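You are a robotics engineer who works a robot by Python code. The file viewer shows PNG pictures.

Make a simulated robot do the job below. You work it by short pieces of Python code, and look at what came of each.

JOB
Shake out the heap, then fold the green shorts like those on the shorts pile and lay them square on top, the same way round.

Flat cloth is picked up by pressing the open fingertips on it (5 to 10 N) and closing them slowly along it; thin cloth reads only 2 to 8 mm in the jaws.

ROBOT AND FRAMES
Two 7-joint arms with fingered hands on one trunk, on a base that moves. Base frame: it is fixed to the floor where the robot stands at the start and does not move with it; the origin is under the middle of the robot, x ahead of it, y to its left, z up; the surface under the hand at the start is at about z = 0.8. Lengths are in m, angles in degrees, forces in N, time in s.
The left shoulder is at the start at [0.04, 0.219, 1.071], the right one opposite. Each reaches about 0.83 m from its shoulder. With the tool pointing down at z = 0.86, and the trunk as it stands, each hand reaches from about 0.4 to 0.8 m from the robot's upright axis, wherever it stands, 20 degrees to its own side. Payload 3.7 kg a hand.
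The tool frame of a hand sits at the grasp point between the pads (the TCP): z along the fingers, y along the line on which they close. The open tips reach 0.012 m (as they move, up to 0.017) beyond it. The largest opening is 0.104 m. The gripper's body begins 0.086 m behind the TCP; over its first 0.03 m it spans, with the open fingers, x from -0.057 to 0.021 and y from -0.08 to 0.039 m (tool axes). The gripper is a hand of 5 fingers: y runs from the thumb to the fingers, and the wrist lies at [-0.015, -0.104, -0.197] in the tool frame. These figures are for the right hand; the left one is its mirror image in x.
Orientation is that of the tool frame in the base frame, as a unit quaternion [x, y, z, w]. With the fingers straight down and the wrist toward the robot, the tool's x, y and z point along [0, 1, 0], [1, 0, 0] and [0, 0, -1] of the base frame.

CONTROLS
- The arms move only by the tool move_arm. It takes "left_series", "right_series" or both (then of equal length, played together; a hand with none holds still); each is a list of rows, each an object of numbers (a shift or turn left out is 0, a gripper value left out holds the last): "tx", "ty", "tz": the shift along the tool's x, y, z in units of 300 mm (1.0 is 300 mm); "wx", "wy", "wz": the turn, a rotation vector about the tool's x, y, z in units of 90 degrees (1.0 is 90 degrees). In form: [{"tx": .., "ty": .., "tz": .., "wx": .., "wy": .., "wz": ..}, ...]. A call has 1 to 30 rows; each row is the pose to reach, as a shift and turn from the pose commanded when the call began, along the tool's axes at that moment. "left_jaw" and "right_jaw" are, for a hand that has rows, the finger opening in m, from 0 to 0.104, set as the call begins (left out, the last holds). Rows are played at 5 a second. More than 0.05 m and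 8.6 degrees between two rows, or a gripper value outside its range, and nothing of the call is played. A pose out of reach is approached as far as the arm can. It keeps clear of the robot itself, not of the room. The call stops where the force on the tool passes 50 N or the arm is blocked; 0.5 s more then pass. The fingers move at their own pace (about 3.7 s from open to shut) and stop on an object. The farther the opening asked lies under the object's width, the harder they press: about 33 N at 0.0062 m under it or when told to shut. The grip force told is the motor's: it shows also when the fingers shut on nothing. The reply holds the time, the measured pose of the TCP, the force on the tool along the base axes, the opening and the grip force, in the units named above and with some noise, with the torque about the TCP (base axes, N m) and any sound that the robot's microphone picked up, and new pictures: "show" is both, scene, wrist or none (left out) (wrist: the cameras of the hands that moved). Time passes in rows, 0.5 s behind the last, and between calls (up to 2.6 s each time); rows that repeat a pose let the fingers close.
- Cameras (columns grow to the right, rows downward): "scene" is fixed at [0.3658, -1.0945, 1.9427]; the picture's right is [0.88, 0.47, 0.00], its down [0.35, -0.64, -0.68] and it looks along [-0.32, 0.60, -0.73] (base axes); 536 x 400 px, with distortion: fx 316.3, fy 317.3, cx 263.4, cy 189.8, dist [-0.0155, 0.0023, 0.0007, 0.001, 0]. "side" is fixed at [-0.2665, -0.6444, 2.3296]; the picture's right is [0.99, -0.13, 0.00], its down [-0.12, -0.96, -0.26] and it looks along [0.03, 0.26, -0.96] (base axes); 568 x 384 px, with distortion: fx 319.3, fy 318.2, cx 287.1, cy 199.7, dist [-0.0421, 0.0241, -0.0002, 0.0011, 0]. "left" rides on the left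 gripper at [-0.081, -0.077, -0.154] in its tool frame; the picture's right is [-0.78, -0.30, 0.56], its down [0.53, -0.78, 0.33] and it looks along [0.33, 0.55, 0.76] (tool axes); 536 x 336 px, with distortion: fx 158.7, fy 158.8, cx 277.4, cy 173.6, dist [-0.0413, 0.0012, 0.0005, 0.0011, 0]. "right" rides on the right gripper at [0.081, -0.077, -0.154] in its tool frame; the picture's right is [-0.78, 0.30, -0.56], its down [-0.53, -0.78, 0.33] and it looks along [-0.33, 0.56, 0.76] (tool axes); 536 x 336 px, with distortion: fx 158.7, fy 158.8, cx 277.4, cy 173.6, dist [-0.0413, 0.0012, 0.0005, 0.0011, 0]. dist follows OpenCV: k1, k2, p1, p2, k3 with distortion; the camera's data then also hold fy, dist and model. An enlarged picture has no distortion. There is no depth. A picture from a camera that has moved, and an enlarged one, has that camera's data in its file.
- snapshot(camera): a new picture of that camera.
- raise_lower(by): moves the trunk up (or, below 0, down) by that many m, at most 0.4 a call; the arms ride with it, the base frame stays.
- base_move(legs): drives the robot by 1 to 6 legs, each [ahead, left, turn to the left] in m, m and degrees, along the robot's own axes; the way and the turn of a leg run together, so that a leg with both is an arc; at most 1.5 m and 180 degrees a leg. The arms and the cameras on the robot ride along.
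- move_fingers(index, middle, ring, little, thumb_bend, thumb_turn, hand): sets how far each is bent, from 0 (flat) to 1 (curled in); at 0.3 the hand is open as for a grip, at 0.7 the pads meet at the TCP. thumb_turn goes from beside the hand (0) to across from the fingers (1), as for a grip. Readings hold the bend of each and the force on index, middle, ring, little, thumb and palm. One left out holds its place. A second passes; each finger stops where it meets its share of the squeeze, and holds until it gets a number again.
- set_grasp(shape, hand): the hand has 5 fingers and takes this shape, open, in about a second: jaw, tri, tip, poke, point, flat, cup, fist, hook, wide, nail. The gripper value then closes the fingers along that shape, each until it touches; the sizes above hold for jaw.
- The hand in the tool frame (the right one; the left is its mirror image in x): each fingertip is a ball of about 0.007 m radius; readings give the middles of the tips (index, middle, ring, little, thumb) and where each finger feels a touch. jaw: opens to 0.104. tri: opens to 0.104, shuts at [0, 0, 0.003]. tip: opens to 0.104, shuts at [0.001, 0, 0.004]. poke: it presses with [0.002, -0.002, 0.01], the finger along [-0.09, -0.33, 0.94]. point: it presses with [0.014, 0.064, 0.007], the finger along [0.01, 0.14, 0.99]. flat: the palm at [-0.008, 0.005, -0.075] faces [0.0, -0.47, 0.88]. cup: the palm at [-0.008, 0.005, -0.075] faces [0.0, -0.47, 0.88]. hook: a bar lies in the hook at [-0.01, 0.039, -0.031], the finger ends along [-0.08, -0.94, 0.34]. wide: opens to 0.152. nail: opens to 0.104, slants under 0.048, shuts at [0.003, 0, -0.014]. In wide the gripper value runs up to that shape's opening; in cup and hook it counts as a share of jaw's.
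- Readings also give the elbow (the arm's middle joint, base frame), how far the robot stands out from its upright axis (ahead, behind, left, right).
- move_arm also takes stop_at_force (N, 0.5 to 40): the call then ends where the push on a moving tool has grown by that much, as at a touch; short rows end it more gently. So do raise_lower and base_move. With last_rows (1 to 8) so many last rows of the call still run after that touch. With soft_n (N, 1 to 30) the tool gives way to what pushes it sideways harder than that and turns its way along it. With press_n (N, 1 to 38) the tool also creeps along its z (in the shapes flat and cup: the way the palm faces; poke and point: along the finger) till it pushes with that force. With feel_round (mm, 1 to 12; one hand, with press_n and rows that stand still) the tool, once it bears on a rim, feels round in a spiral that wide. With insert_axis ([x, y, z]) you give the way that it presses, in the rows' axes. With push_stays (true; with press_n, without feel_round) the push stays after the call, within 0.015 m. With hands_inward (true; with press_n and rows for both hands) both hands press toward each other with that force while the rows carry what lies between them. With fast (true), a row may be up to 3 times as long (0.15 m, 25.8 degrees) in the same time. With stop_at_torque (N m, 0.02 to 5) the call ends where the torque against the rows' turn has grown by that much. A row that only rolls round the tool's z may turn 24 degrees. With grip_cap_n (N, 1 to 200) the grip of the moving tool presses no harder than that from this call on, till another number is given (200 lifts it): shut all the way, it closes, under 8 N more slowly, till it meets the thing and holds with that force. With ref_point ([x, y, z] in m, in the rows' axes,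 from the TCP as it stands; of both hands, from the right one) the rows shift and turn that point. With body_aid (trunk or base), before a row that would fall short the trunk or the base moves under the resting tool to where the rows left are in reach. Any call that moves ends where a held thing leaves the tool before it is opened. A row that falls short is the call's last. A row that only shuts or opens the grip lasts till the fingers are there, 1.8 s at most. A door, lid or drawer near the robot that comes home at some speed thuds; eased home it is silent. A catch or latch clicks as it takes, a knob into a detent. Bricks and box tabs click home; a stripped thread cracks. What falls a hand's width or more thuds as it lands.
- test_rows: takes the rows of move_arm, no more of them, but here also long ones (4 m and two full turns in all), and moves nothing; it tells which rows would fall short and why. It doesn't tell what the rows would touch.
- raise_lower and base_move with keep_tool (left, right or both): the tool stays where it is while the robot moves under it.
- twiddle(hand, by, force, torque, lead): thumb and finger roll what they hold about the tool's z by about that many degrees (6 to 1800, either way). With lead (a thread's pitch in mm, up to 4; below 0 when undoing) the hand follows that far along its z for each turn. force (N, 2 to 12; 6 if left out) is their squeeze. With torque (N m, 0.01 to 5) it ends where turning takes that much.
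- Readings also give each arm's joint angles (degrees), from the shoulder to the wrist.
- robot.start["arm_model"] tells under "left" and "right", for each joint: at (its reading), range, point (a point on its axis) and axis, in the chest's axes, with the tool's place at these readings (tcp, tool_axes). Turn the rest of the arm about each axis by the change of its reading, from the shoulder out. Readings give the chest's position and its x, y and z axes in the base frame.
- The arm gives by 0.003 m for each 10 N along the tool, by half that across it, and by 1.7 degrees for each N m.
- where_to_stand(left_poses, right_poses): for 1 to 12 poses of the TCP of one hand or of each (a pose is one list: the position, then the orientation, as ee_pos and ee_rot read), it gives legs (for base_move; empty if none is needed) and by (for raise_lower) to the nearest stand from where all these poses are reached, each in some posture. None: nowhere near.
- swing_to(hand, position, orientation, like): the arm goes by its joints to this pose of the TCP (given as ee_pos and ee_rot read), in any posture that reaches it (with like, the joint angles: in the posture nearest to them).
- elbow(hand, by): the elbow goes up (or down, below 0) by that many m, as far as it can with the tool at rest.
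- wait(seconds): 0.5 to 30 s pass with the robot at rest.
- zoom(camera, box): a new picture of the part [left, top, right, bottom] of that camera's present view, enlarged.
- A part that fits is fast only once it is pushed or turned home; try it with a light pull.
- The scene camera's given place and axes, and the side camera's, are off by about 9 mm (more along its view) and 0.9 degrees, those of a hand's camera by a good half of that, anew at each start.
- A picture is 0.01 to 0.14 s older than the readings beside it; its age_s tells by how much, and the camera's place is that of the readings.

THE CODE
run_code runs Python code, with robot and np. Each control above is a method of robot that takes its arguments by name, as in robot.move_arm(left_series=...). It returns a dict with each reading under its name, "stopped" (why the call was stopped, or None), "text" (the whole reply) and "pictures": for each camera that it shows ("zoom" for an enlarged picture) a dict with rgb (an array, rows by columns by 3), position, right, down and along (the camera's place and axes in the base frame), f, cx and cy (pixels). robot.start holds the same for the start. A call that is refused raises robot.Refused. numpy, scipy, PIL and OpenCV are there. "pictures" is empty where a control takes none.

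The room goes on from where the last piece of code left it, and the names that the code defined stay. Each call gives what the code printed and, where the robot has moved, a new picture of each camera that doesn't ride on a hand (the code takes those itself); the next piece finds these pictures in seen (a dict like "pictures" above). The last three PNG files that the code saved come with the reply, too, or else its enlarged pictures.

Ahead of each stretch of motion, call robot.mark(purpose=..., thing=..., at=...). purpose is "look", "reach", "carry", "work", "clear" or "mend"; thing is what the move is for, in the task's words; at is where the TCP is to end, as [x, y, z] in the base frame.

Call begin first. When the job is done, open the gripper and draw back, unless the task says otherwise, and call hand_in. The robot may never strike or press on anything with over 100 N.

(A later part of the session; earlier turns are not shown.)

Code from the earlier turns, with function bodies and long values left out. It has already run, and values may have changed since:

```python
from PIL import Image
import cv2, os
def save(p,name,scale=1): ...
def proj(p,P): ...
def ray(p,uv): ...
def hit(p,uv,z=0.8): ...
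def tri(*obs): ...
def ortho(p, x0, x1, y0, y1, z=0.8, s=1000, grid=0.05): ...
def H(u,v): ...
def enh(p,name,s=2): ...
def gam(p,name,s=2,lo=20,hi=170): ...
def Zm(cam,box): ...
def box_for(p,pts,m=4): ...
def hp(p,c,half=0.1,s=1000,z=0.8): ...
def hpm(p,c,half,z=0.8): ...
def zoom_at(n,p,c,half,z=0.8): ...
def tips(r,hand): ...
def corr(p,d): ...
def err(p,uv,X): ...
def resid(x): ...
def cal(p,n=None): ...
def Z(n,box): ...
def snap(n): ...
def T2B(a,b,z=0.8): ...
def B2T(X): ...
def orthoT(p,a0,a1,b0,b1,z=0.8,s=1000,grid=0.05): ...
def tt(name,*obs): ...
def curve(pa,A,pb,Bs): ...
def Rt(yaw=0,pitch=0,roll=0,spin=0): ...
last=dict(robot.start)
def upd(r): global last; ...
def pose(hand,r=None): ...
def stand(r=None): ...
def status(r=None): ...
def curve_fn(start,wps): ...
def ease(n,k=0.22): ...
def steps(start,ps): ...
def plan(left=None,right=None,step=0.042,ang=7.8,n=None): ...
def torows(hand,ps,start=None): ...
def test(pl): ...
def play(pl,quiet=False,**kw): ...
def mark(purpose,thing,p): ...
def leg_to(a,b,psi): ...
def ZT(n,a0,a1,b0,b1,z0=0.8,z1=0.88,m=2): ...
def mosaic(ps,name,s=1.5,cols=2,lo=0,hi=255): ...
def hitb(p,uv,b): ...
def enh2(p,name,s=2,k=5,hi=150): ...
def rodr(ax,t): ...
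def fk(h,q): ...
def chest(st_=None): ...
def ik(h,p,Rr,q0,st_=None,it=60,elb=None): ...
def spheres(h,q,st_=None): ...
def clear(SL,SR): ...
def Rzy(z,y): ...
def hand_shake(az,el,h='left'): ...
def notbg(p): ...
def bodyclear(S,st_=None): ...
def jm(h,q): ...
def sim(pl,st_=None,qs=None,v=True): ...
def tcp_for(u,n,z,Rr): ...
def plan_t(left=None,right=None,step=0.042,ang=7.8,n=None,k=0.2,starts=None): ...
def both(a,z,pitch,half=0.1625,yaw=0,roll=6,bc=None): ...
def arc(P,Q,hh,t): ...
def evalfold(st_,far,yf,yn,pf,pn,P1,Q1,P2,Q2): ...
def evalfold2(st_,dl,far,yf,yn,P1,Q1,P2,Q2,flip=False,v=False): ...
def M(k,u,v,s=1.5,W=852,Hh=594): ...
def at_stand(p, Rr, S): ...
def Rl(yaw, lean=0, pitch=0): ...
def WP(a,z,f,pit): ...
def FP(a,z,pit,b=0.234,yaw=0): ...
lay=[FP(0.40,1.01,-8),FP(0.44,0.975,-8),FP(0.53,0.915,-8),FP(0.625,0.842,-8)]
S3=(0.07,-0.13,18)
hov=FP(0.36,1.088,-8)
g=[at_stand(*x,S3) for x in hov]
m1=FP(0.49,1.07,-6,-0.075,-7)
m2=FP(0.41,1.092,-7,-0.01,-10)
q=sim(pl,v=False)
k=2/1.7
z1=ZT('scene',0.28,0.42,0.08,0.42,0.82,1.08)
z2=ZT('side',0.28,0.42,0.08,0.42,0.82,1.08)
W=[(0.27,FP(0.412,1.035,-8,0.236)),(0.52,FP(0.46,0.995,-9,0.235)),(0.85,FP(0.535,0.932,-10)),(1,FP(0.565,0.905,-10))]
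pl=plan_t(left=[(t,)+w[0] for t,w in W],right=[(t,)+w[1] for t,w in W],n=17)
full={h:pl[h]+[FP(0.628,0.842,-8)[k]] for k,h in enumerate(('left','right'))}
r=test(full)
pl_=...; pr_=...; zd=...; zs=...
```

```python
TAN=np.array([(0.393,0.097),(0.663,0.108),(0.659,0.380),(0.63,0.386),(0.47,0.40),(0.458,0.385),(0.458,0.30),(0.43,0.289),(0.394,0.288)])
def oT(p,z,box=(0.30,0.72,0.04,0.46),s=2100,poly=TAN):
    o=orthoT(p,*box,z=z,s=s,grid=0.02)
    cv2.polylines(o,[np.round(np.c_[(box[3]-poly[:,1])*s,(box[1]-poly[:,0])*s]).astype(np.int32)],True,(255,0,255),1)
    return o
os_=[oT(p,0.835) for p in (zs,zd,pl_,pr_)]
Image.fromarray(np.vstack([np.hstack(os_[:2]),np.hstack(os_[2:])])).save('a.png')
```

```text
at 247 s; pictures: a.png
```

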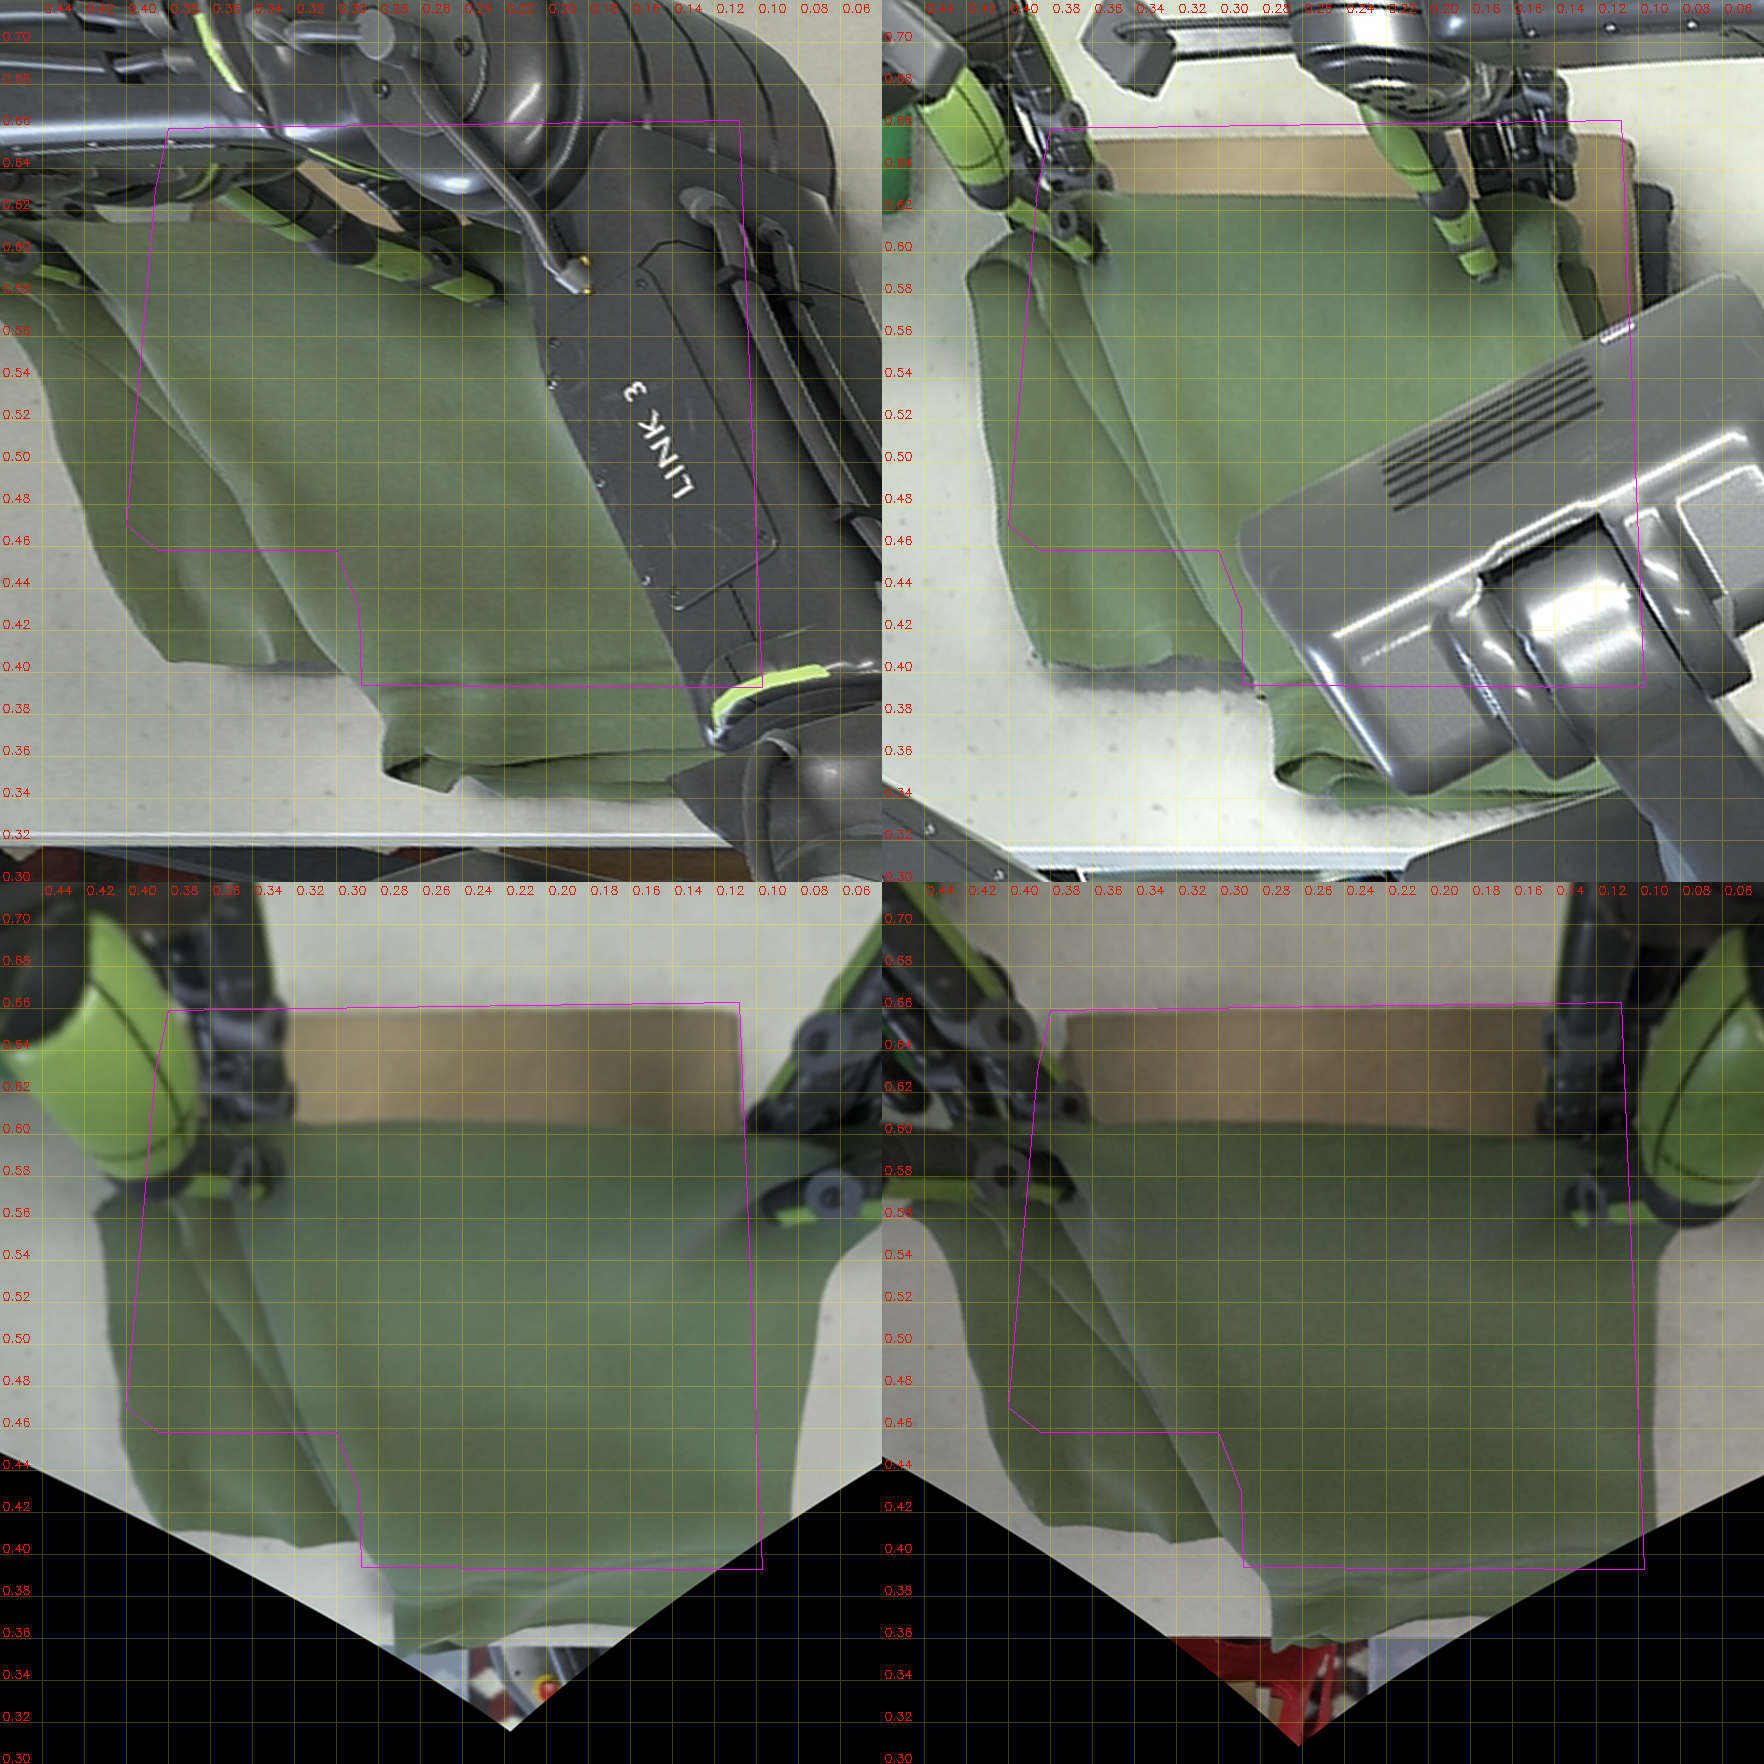

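```python
W=[(0.55,FP(0.607,0.872,-8,0.237)),(1,FP(0.628,0.847,-6,0.238))]
pl=plan_t(left=[(t,)+w[0] for t,w in W],right=[(t,)+w[1] for t,w in W],n=8)
r=test(pl)
if 'every row' in r['text']:
    mark('carry','folded green shorts onto the shorts pile',W[-1][1][0][0])
    play(pl)
    zs=ZT('scene',0.32,0.70,0.06,0.44,0.8,0.88)
    zd=ZT('side',0.32,0.70,0.06,0.44,0.8,0.88)
    pl_=snap('left');pr_=snap('right')
    mosaic([zs,zd],'b.png',s=1.7,hi=230)
    mosaic([pl_,pr_],'c.png',s=1.8,hi=200)
    os_=[oT(p,0.838) for p in (zs,zd,pl_,pr_)]
    Image.fromarray(np.vstack([np.hstack(os_[:2]),np.hstack(os_[2:])])).save('a.png')
```

```text
every row is in reach
left fingertips at the last pose, as now bent (base frame): [[0.493, 0.507, 0.842], [0.489, 0.523, 0.84], [0.485, 0.54, 0.844], [0.486, 0.556, 0.854], [0.476, 0.509, 0.847]]
right fingertips at the last pose, as now bent (base frame): [[0.543, 0.353, 0.844], [0.551, 0.337, 0.842], [0.56, 0.323, 0.844], [0.571, 0.31, 0.854], [0.531, 0.34, 0.847]]
rows 8
t 249.2 stopped None stand [ 0.071 -0.125 18.6  ] chest z 1.1296
  left [0.6264 0.3269 0.8491] z [-0.13 -0.08 -0.99] y [ 0.96 -0.24 -0.11] F [-3.4 -0.3  4.3] w 0.0 g 33.5 ff [0.1, 0.1, 0.0, 0.0, 0.1, 0.1] elbow [0.27 0.3  1.07] q [78.1, 26.7, -74.0, 34.7, 95.2, -62.2, -28.6]
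  right [0.6274 0.1495 0.8494] z [-0.13  0.09 -0.99] y [ 0.97  0.24 -0.1 ] F [-1.7 -1.3  2.9] w 0.0 g 33.3 ff [0.0, 0.0, 0.0, 0.0, 0.0, 0.0] elbow [ 0.46 -0.19  1.09] q [82.8, -3.5, -93.3, 53.2, 58.8, -65.0, 71.9]
["left joints allow a turn about the tool's z of: [10.0, -90.0]", "right joints allow a turn about the tool's z of: [30.0, -70.0]"]
at 251 s; pictures: scene, side, b.png, c.png, a.png
```

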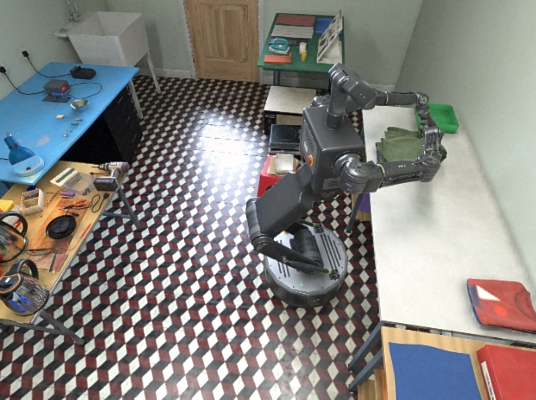

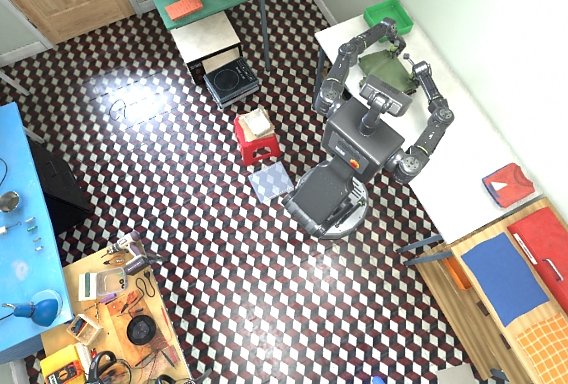

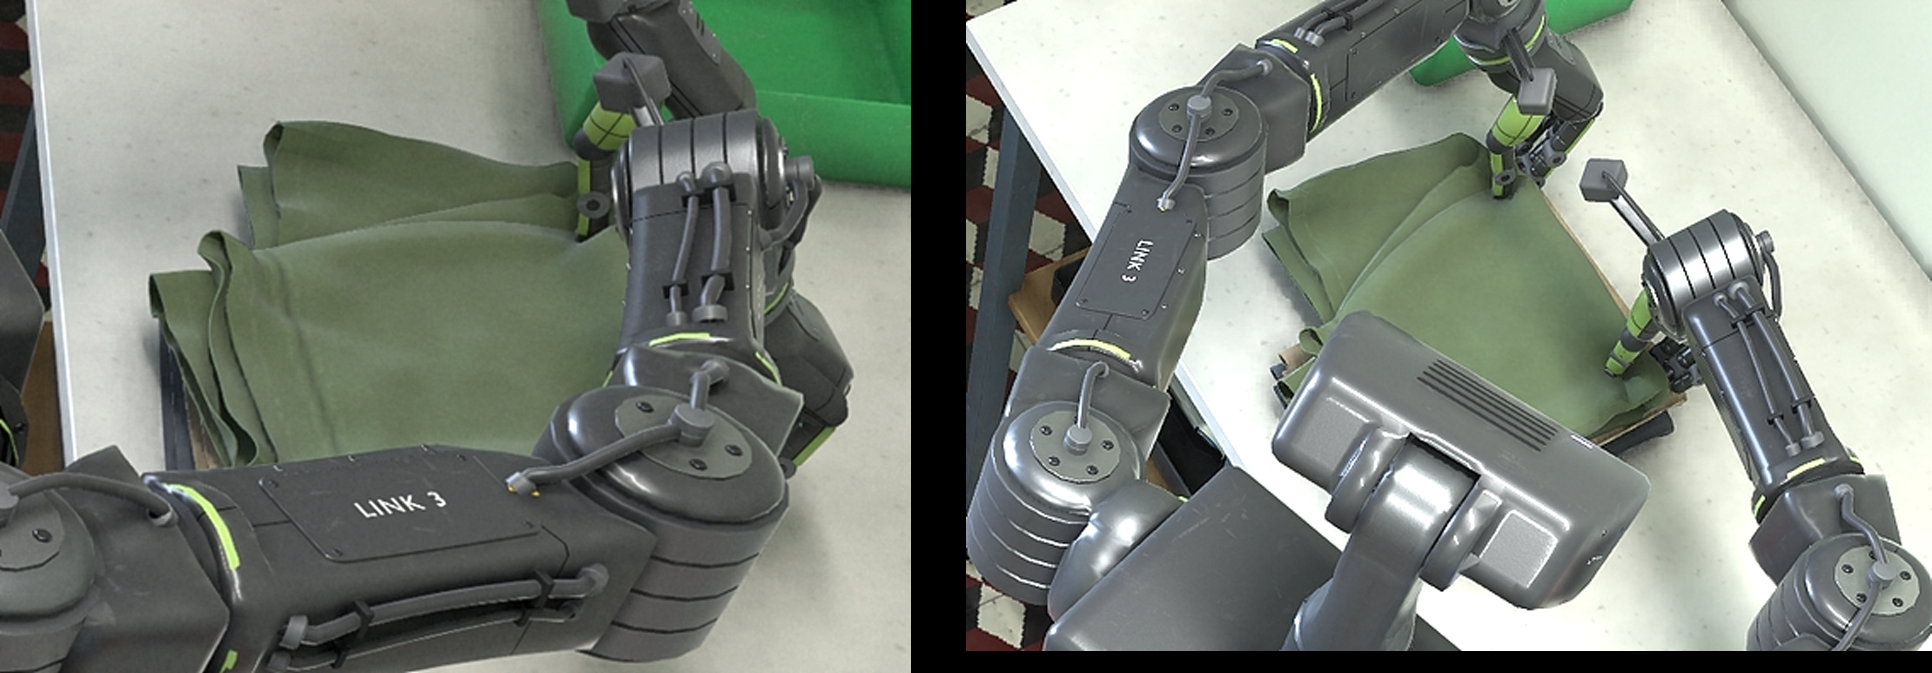

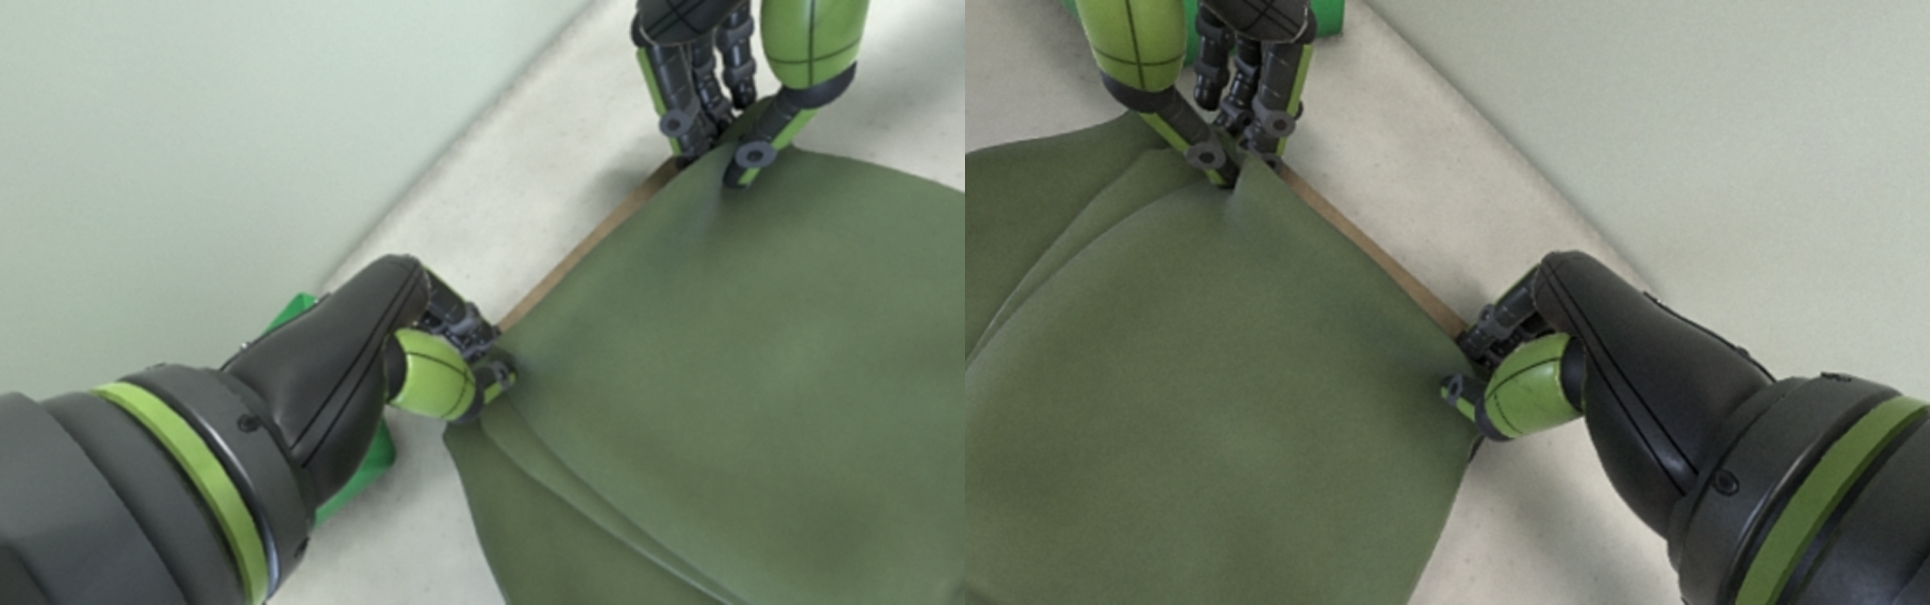

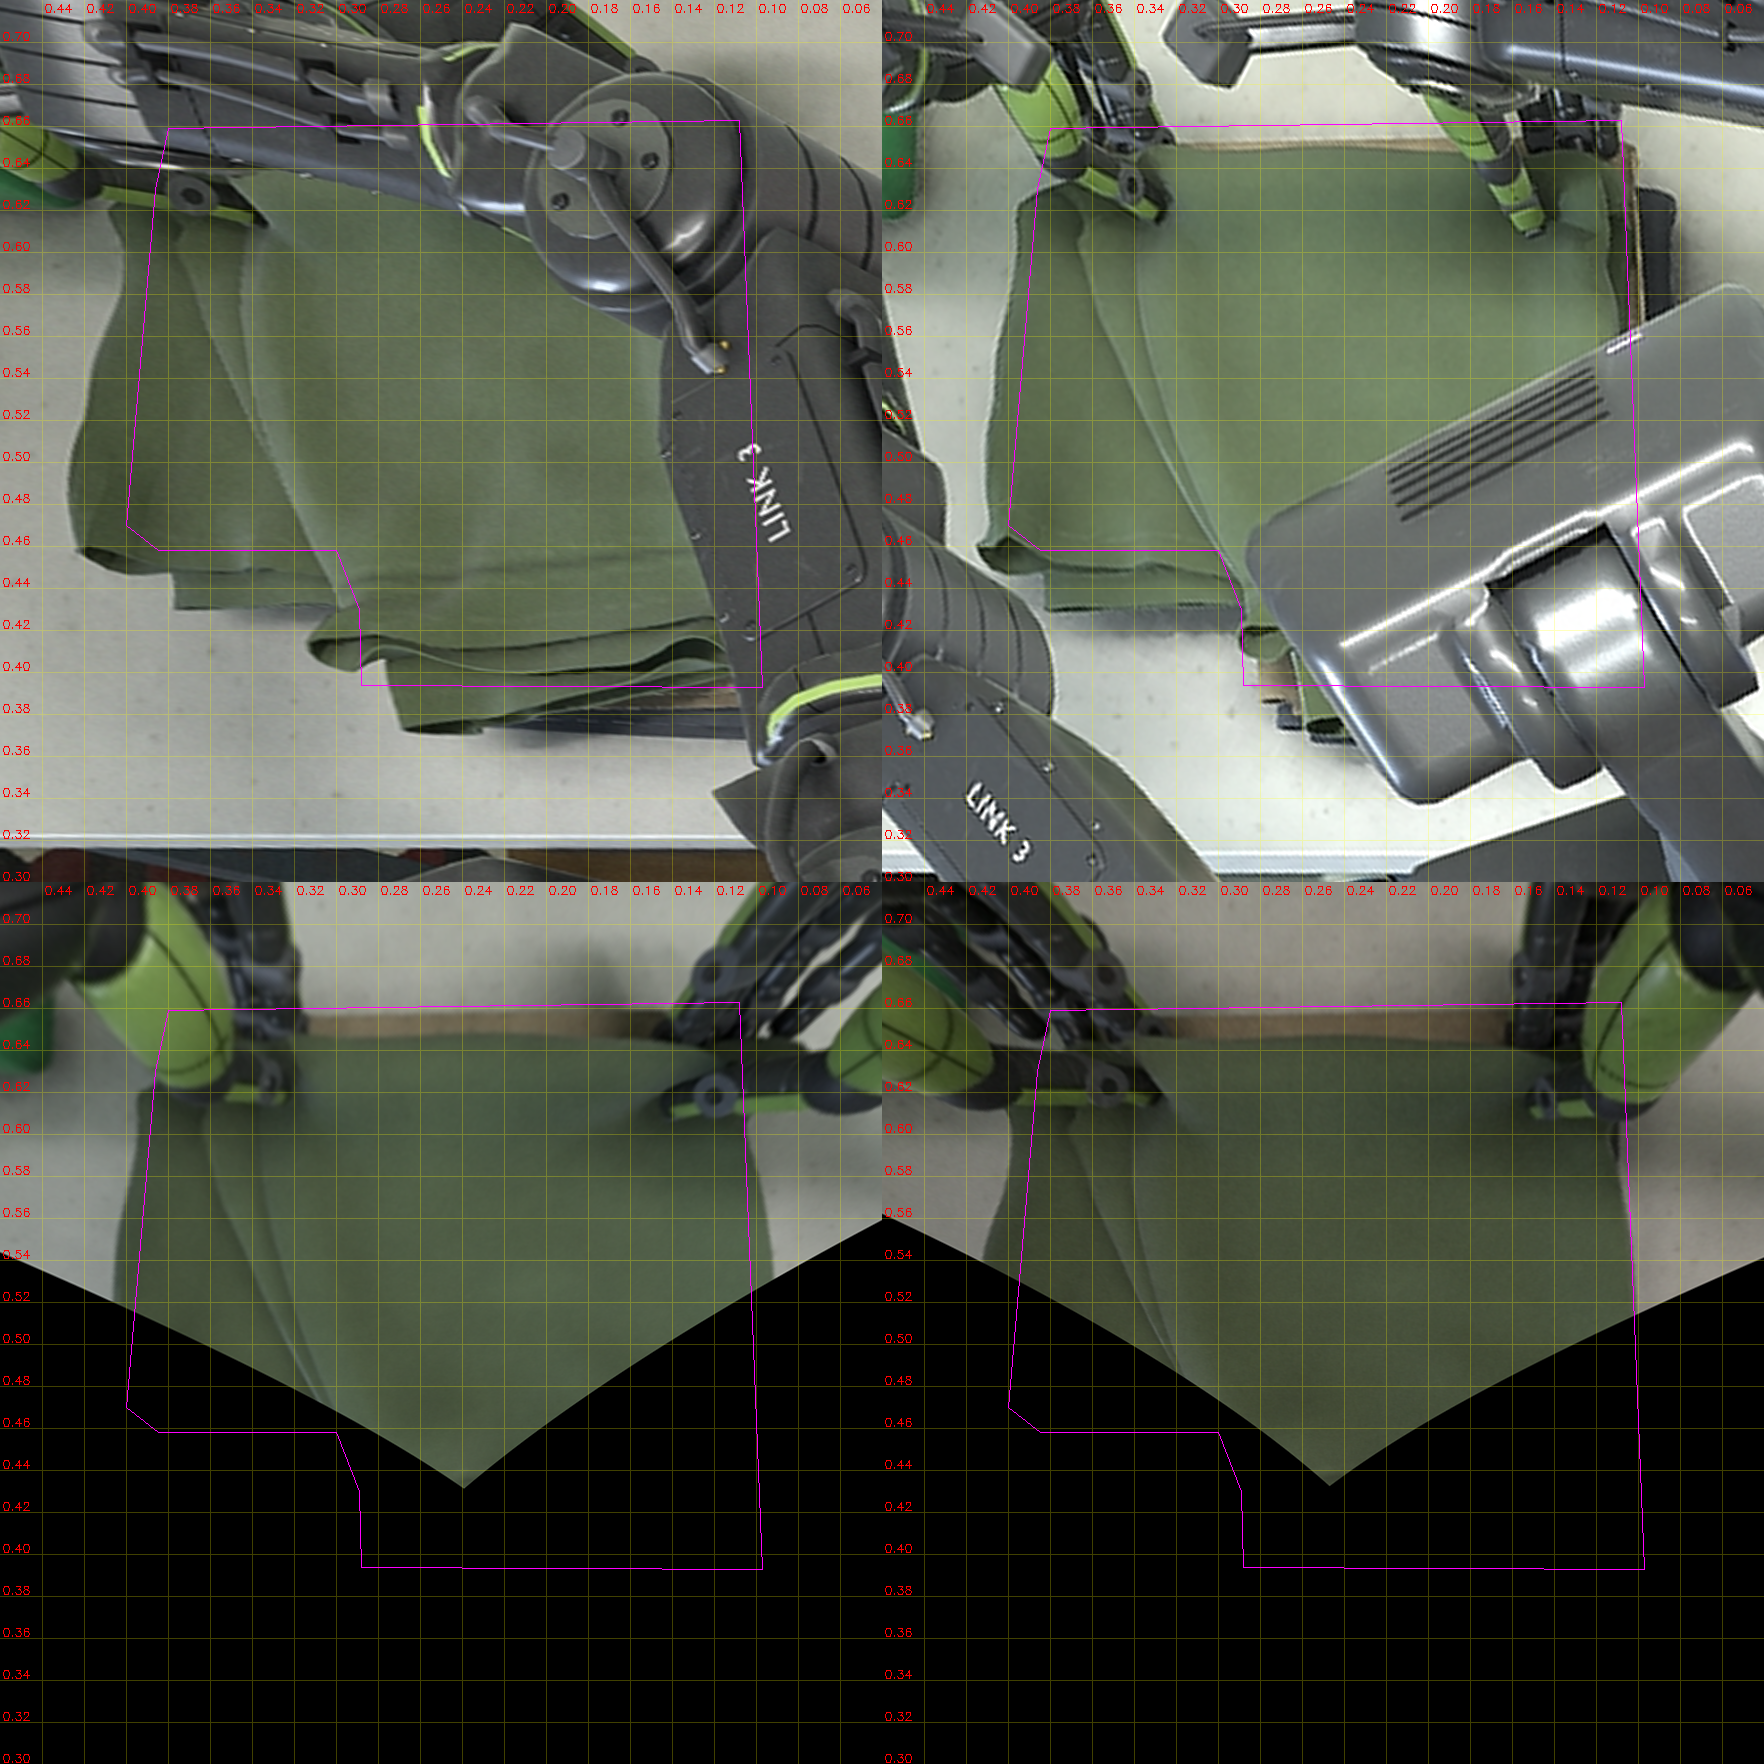

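```python
pL,RL=pose('left');pR,RR=pose('right')
W=[(0.3,FP(0.636,0.852,-4,0.238)),(0.55,FP(0.648,0.862,0,0.238)),(0.8,FP(0.652,0.895,5,0.238)),(1,FP(0.645,0.935,8,0.238))]
sw=plan_t(left=[(t,)+w[0] for t,w in W],right=[(t,)+w[1] for t,w in W],n=12)
pl={'left':[(pL,RL)]*1+sw['left'],'right':[(pR,RR)]*1+sw['right']}
r=test(pl)
if 'every row' in r['text']:
    mark('clear','folded green shorts',W[-1][1][0][0])
    play(pl,left_jaw=0.055,right_jaw=0.055)
    zs=ZT('scene',0.32,0.70,0.06,0.44,0.8,0.88)
    zd=ZT('side',0.32,0.70,0.06,0.44,0.8,0.88)
    pl_=snap('left');pr_=snap('right')
    mosaic([zs,zd],'b.png',s=1.7,hi=230)
    mosaic([pl_,pr_],'c.png',s=1.8,hi=200)
    os_=[oT(p,0.838) for p in (zs,zd,pl_,pr_)]
    Image.fromarray(np.vstack([np.hstack(os_[:2]),np.hstack(os_[2:])])).save('a.png')
```

```text
every row is in reach
left fingertips at the last pose, as now bent (base frame): [[0.513, 0.512, 0.929], [0.509, 0.529, 0.927], [0.503, 0.545, 0.932], [0.502, 0.561, 0.943], [0.495, 0.514, 0.93]]
right fingertips at the last pose, as now bent (base frame): [[0.561, 0.359, 0.93], [0.569, 0.343, 0.928], [0.578, 0.329, 0.931], [0.586, 0.315, 0.943], [0.548, 0.345, 0.929]]
rows 13
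t 255.6 stopped None stand [ 0.071 -0.125 18.6  ] chest z 1.1293
  left [0.6461 0.3263 0.9333] z [ 0.12 -0.08 -0.99] y [ 0.96 -0.25  0.14] F [0.2 0.5 0.1] w 0.056 g 0.0 ff [0.0, 0.0, 0.0, 0.0, 0.1, 0.0] elbow [0.23 0.34 1.09] q [79.4, 36.7, -69.0, 53.9, 92.6, -54.7, -22.0]
  right [0.6465 0.1495 0.9328] z [ 0.12  0.09 -0.99] y [0.96 0.24 0.14] F [-0.   0.2 -0.1] w 0.0552 g 0.0 ff [0.1, 0.0, 0.1, 0.0, 0.0, 0.0] elbow [ 0.47 -0.2   1.12] q [88.7, -0.6, -91.1, 64.5, 46.4, -71.8, 77.9]
["left joints allow a turn about the tool's z of: [20.0, -110.0]", "right joints allow a turn about the tool's z of: [40.0, -90.0]"]
at 256 s; pictures: scene, side, b.png, c.png, a.png
```

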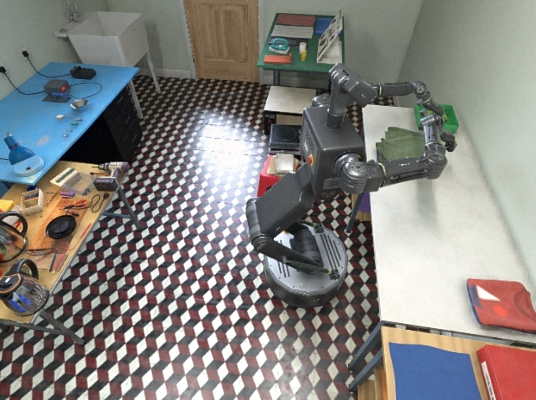

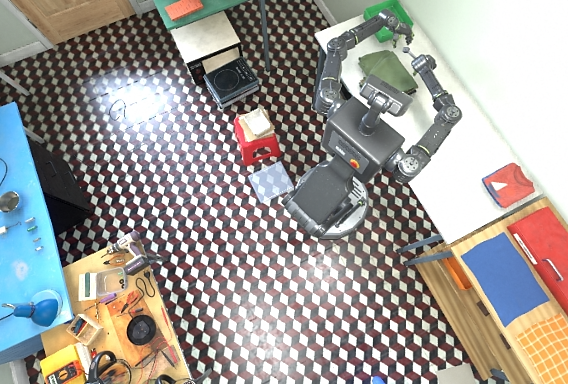

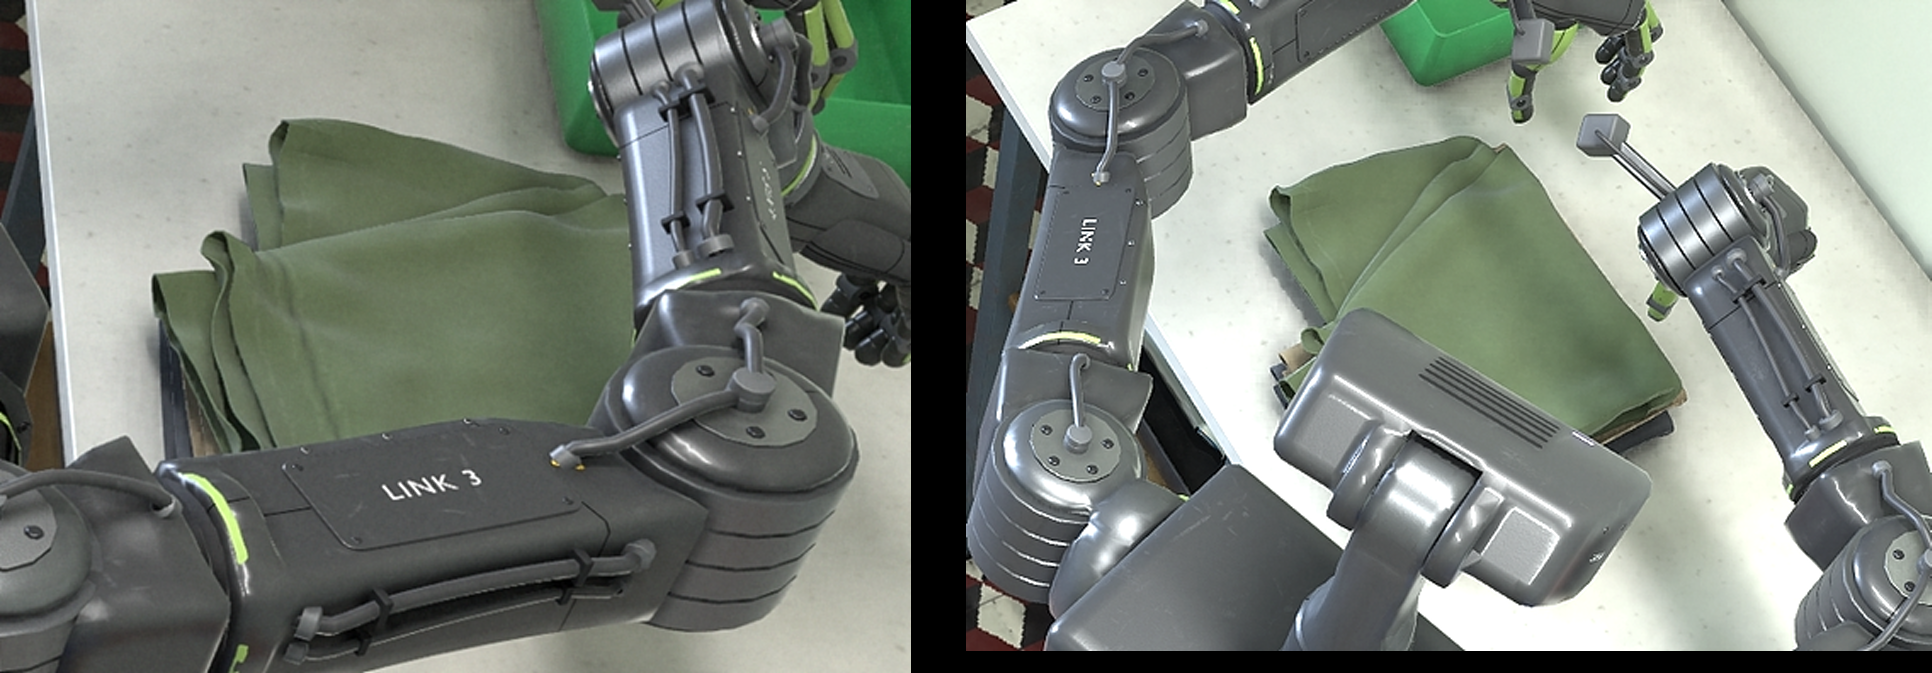

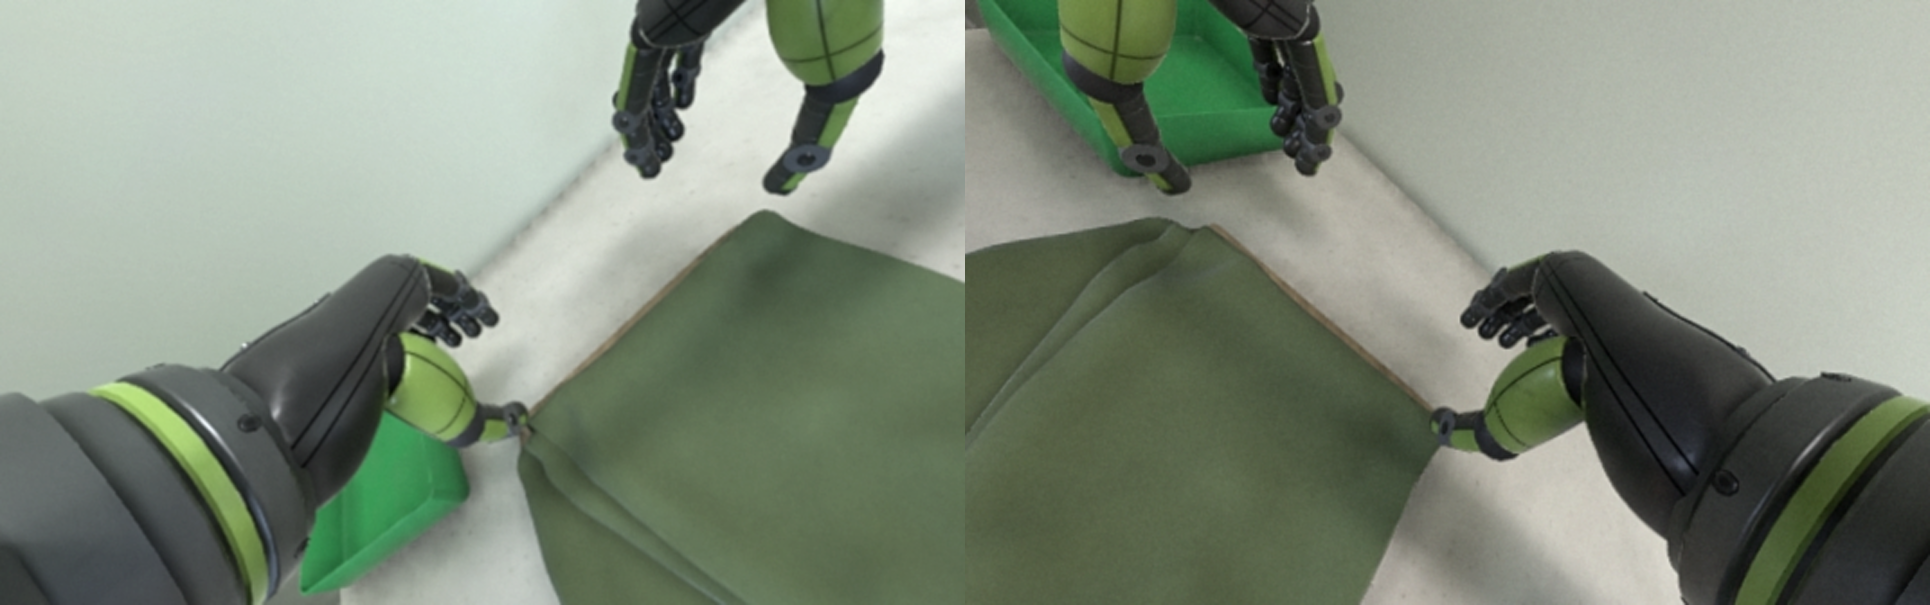

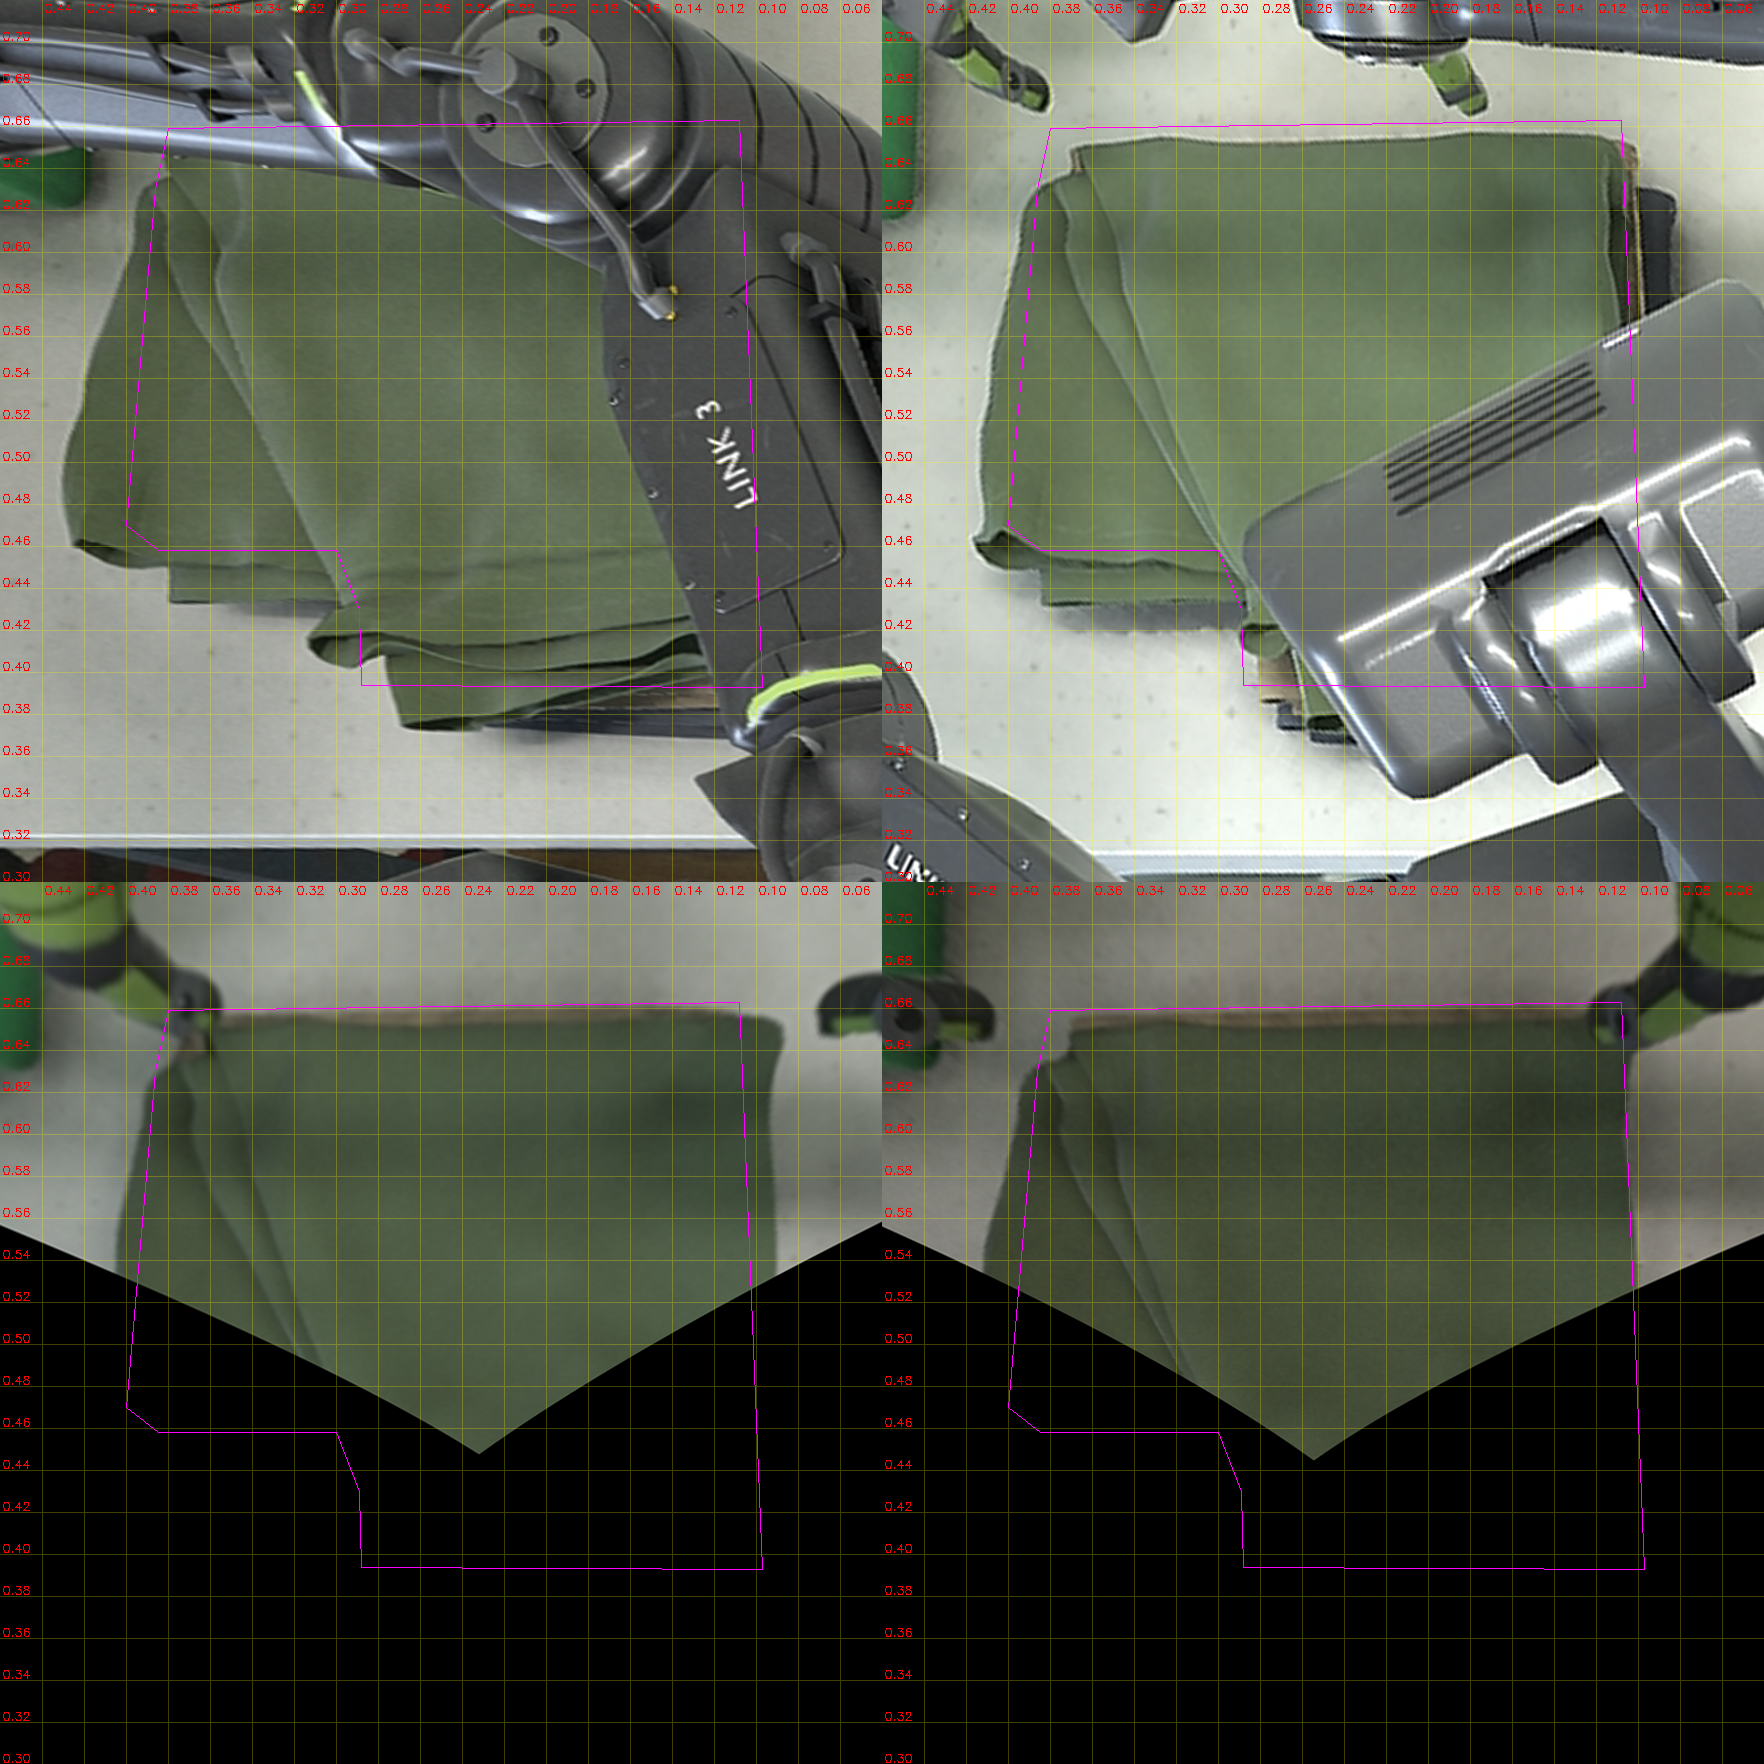

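```python
pl=plan_t(left=[(0.4,(0.55,0.335,0.985),Rl(-5,-3,6)),(1,(0.33,0.35,1.02),Rl(5,0,8))],
          right=[(0.4,(0.61,0.0,0.975),Rl(14,3,6)),(1,(0.53,-0.30,0.95),Rl(14,0,5))],step=0.04,n=16)
print(steps(pose('left'),pl['left']),steps(pose('right'),pl['right']))
q=sim(pl,v=False);print(spheres('right',q['right'])[:12].round(2)[[4,11]],bodyclear(spheres('left',q['left'])))
r=test(pl)
if 'every row' in r['text']:
    mark('clear','folded green shorts',(0.33,0.35,1.02))
    play(pl,left_jaw=0.10,right_jaw=0.10)
    zs=ZT('scene',0.32,0.70,0.06,0.44,0.8,0.88)
    zd=ZT('side',0.32,0.70,0.06,0.44,0.8,0.88)
    wC=ZT('left',0.35,0.68,0.07,0.43,0.8,0.87);wD=ZT('right',0.35,0.68,0.07,0.43,0.8,0.87)
    mosaic([zs,zd,wC,wD],'b.png',s=1.7,hi=225)
    os_=[oT(p,0.838) for p in (zs,zd,wC,wD)]
    Image.fromarray(np.vstack([np.hstack(os_[:2]),np.hstack(os_[2:])])).save('a.png')
```

```text
(np.float64(0.029521929124343593), np.float64(1.7494601435676294)) (np.float64(0.040595176867909234), np.float64(0.5111240176145733))
[[ 0.31 -0.61  1.13  0.05]
 [ 0.42 -0.34  1.14  0.04]] 0.220629552315685
every row is in reach
left fingertips at the last pose, as now bent (base frame): [[0.233, 0.446, 1.021], [0.226, 0.462, 1.021], [0.219, 0.477, 1.024], [0.213, 0.49, 1.037], [0.166, 0.423, 1.012]]
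right fingertips at the last pose, as now bent (base frame): [[0.624, -0.087, 0.95], [0.633, -0.101, 0.95], [0.642, -0.114, 0.954], [0.65, -0.126, 0.967], [0.568, -0.13, 0.945]]
rows 16
t 260.1 stopped None stand [ 0.071 -0.125 18.6  ] chest z 1.1297
  left [0.3299 0.3485 1.0201] z [ 0.14  0.   -0.99] y [0.99 0.09 0.14] F [-0.   0.5  0.2] w 0.0948 g 0.0 ff [0.0, 0.0, 0.0, 0.0, 0.0, 0.0] elbow [-0.09  0.39  1.14] q [86.1, 98.4, -71.0, 126.2, 87.2, -58.4, 18.1]
  right [ 0.529  -0.2991  0.9507] z [ 0.08 -0.   -1.  ] y [0.97 0.24 0.08] F [-0.1  0.  -0.2] w 0.0974 g 0.1 ff [0.1, 0.0, 0.0, 0.0, 0.1, 0.0] elbow [ 0.31 -0.61  1.13] q [90.7, 87.9, -88.3, 141.8, 54.6, -71.6, 63.8]
["left joints allow a turn about the tool's z of: [190.0, -140.0]", "right joints allow a turn about the tool's z of: [100.0, -230.0]"]
at 260 s; pictures: scene, side, b.png, a.png
```

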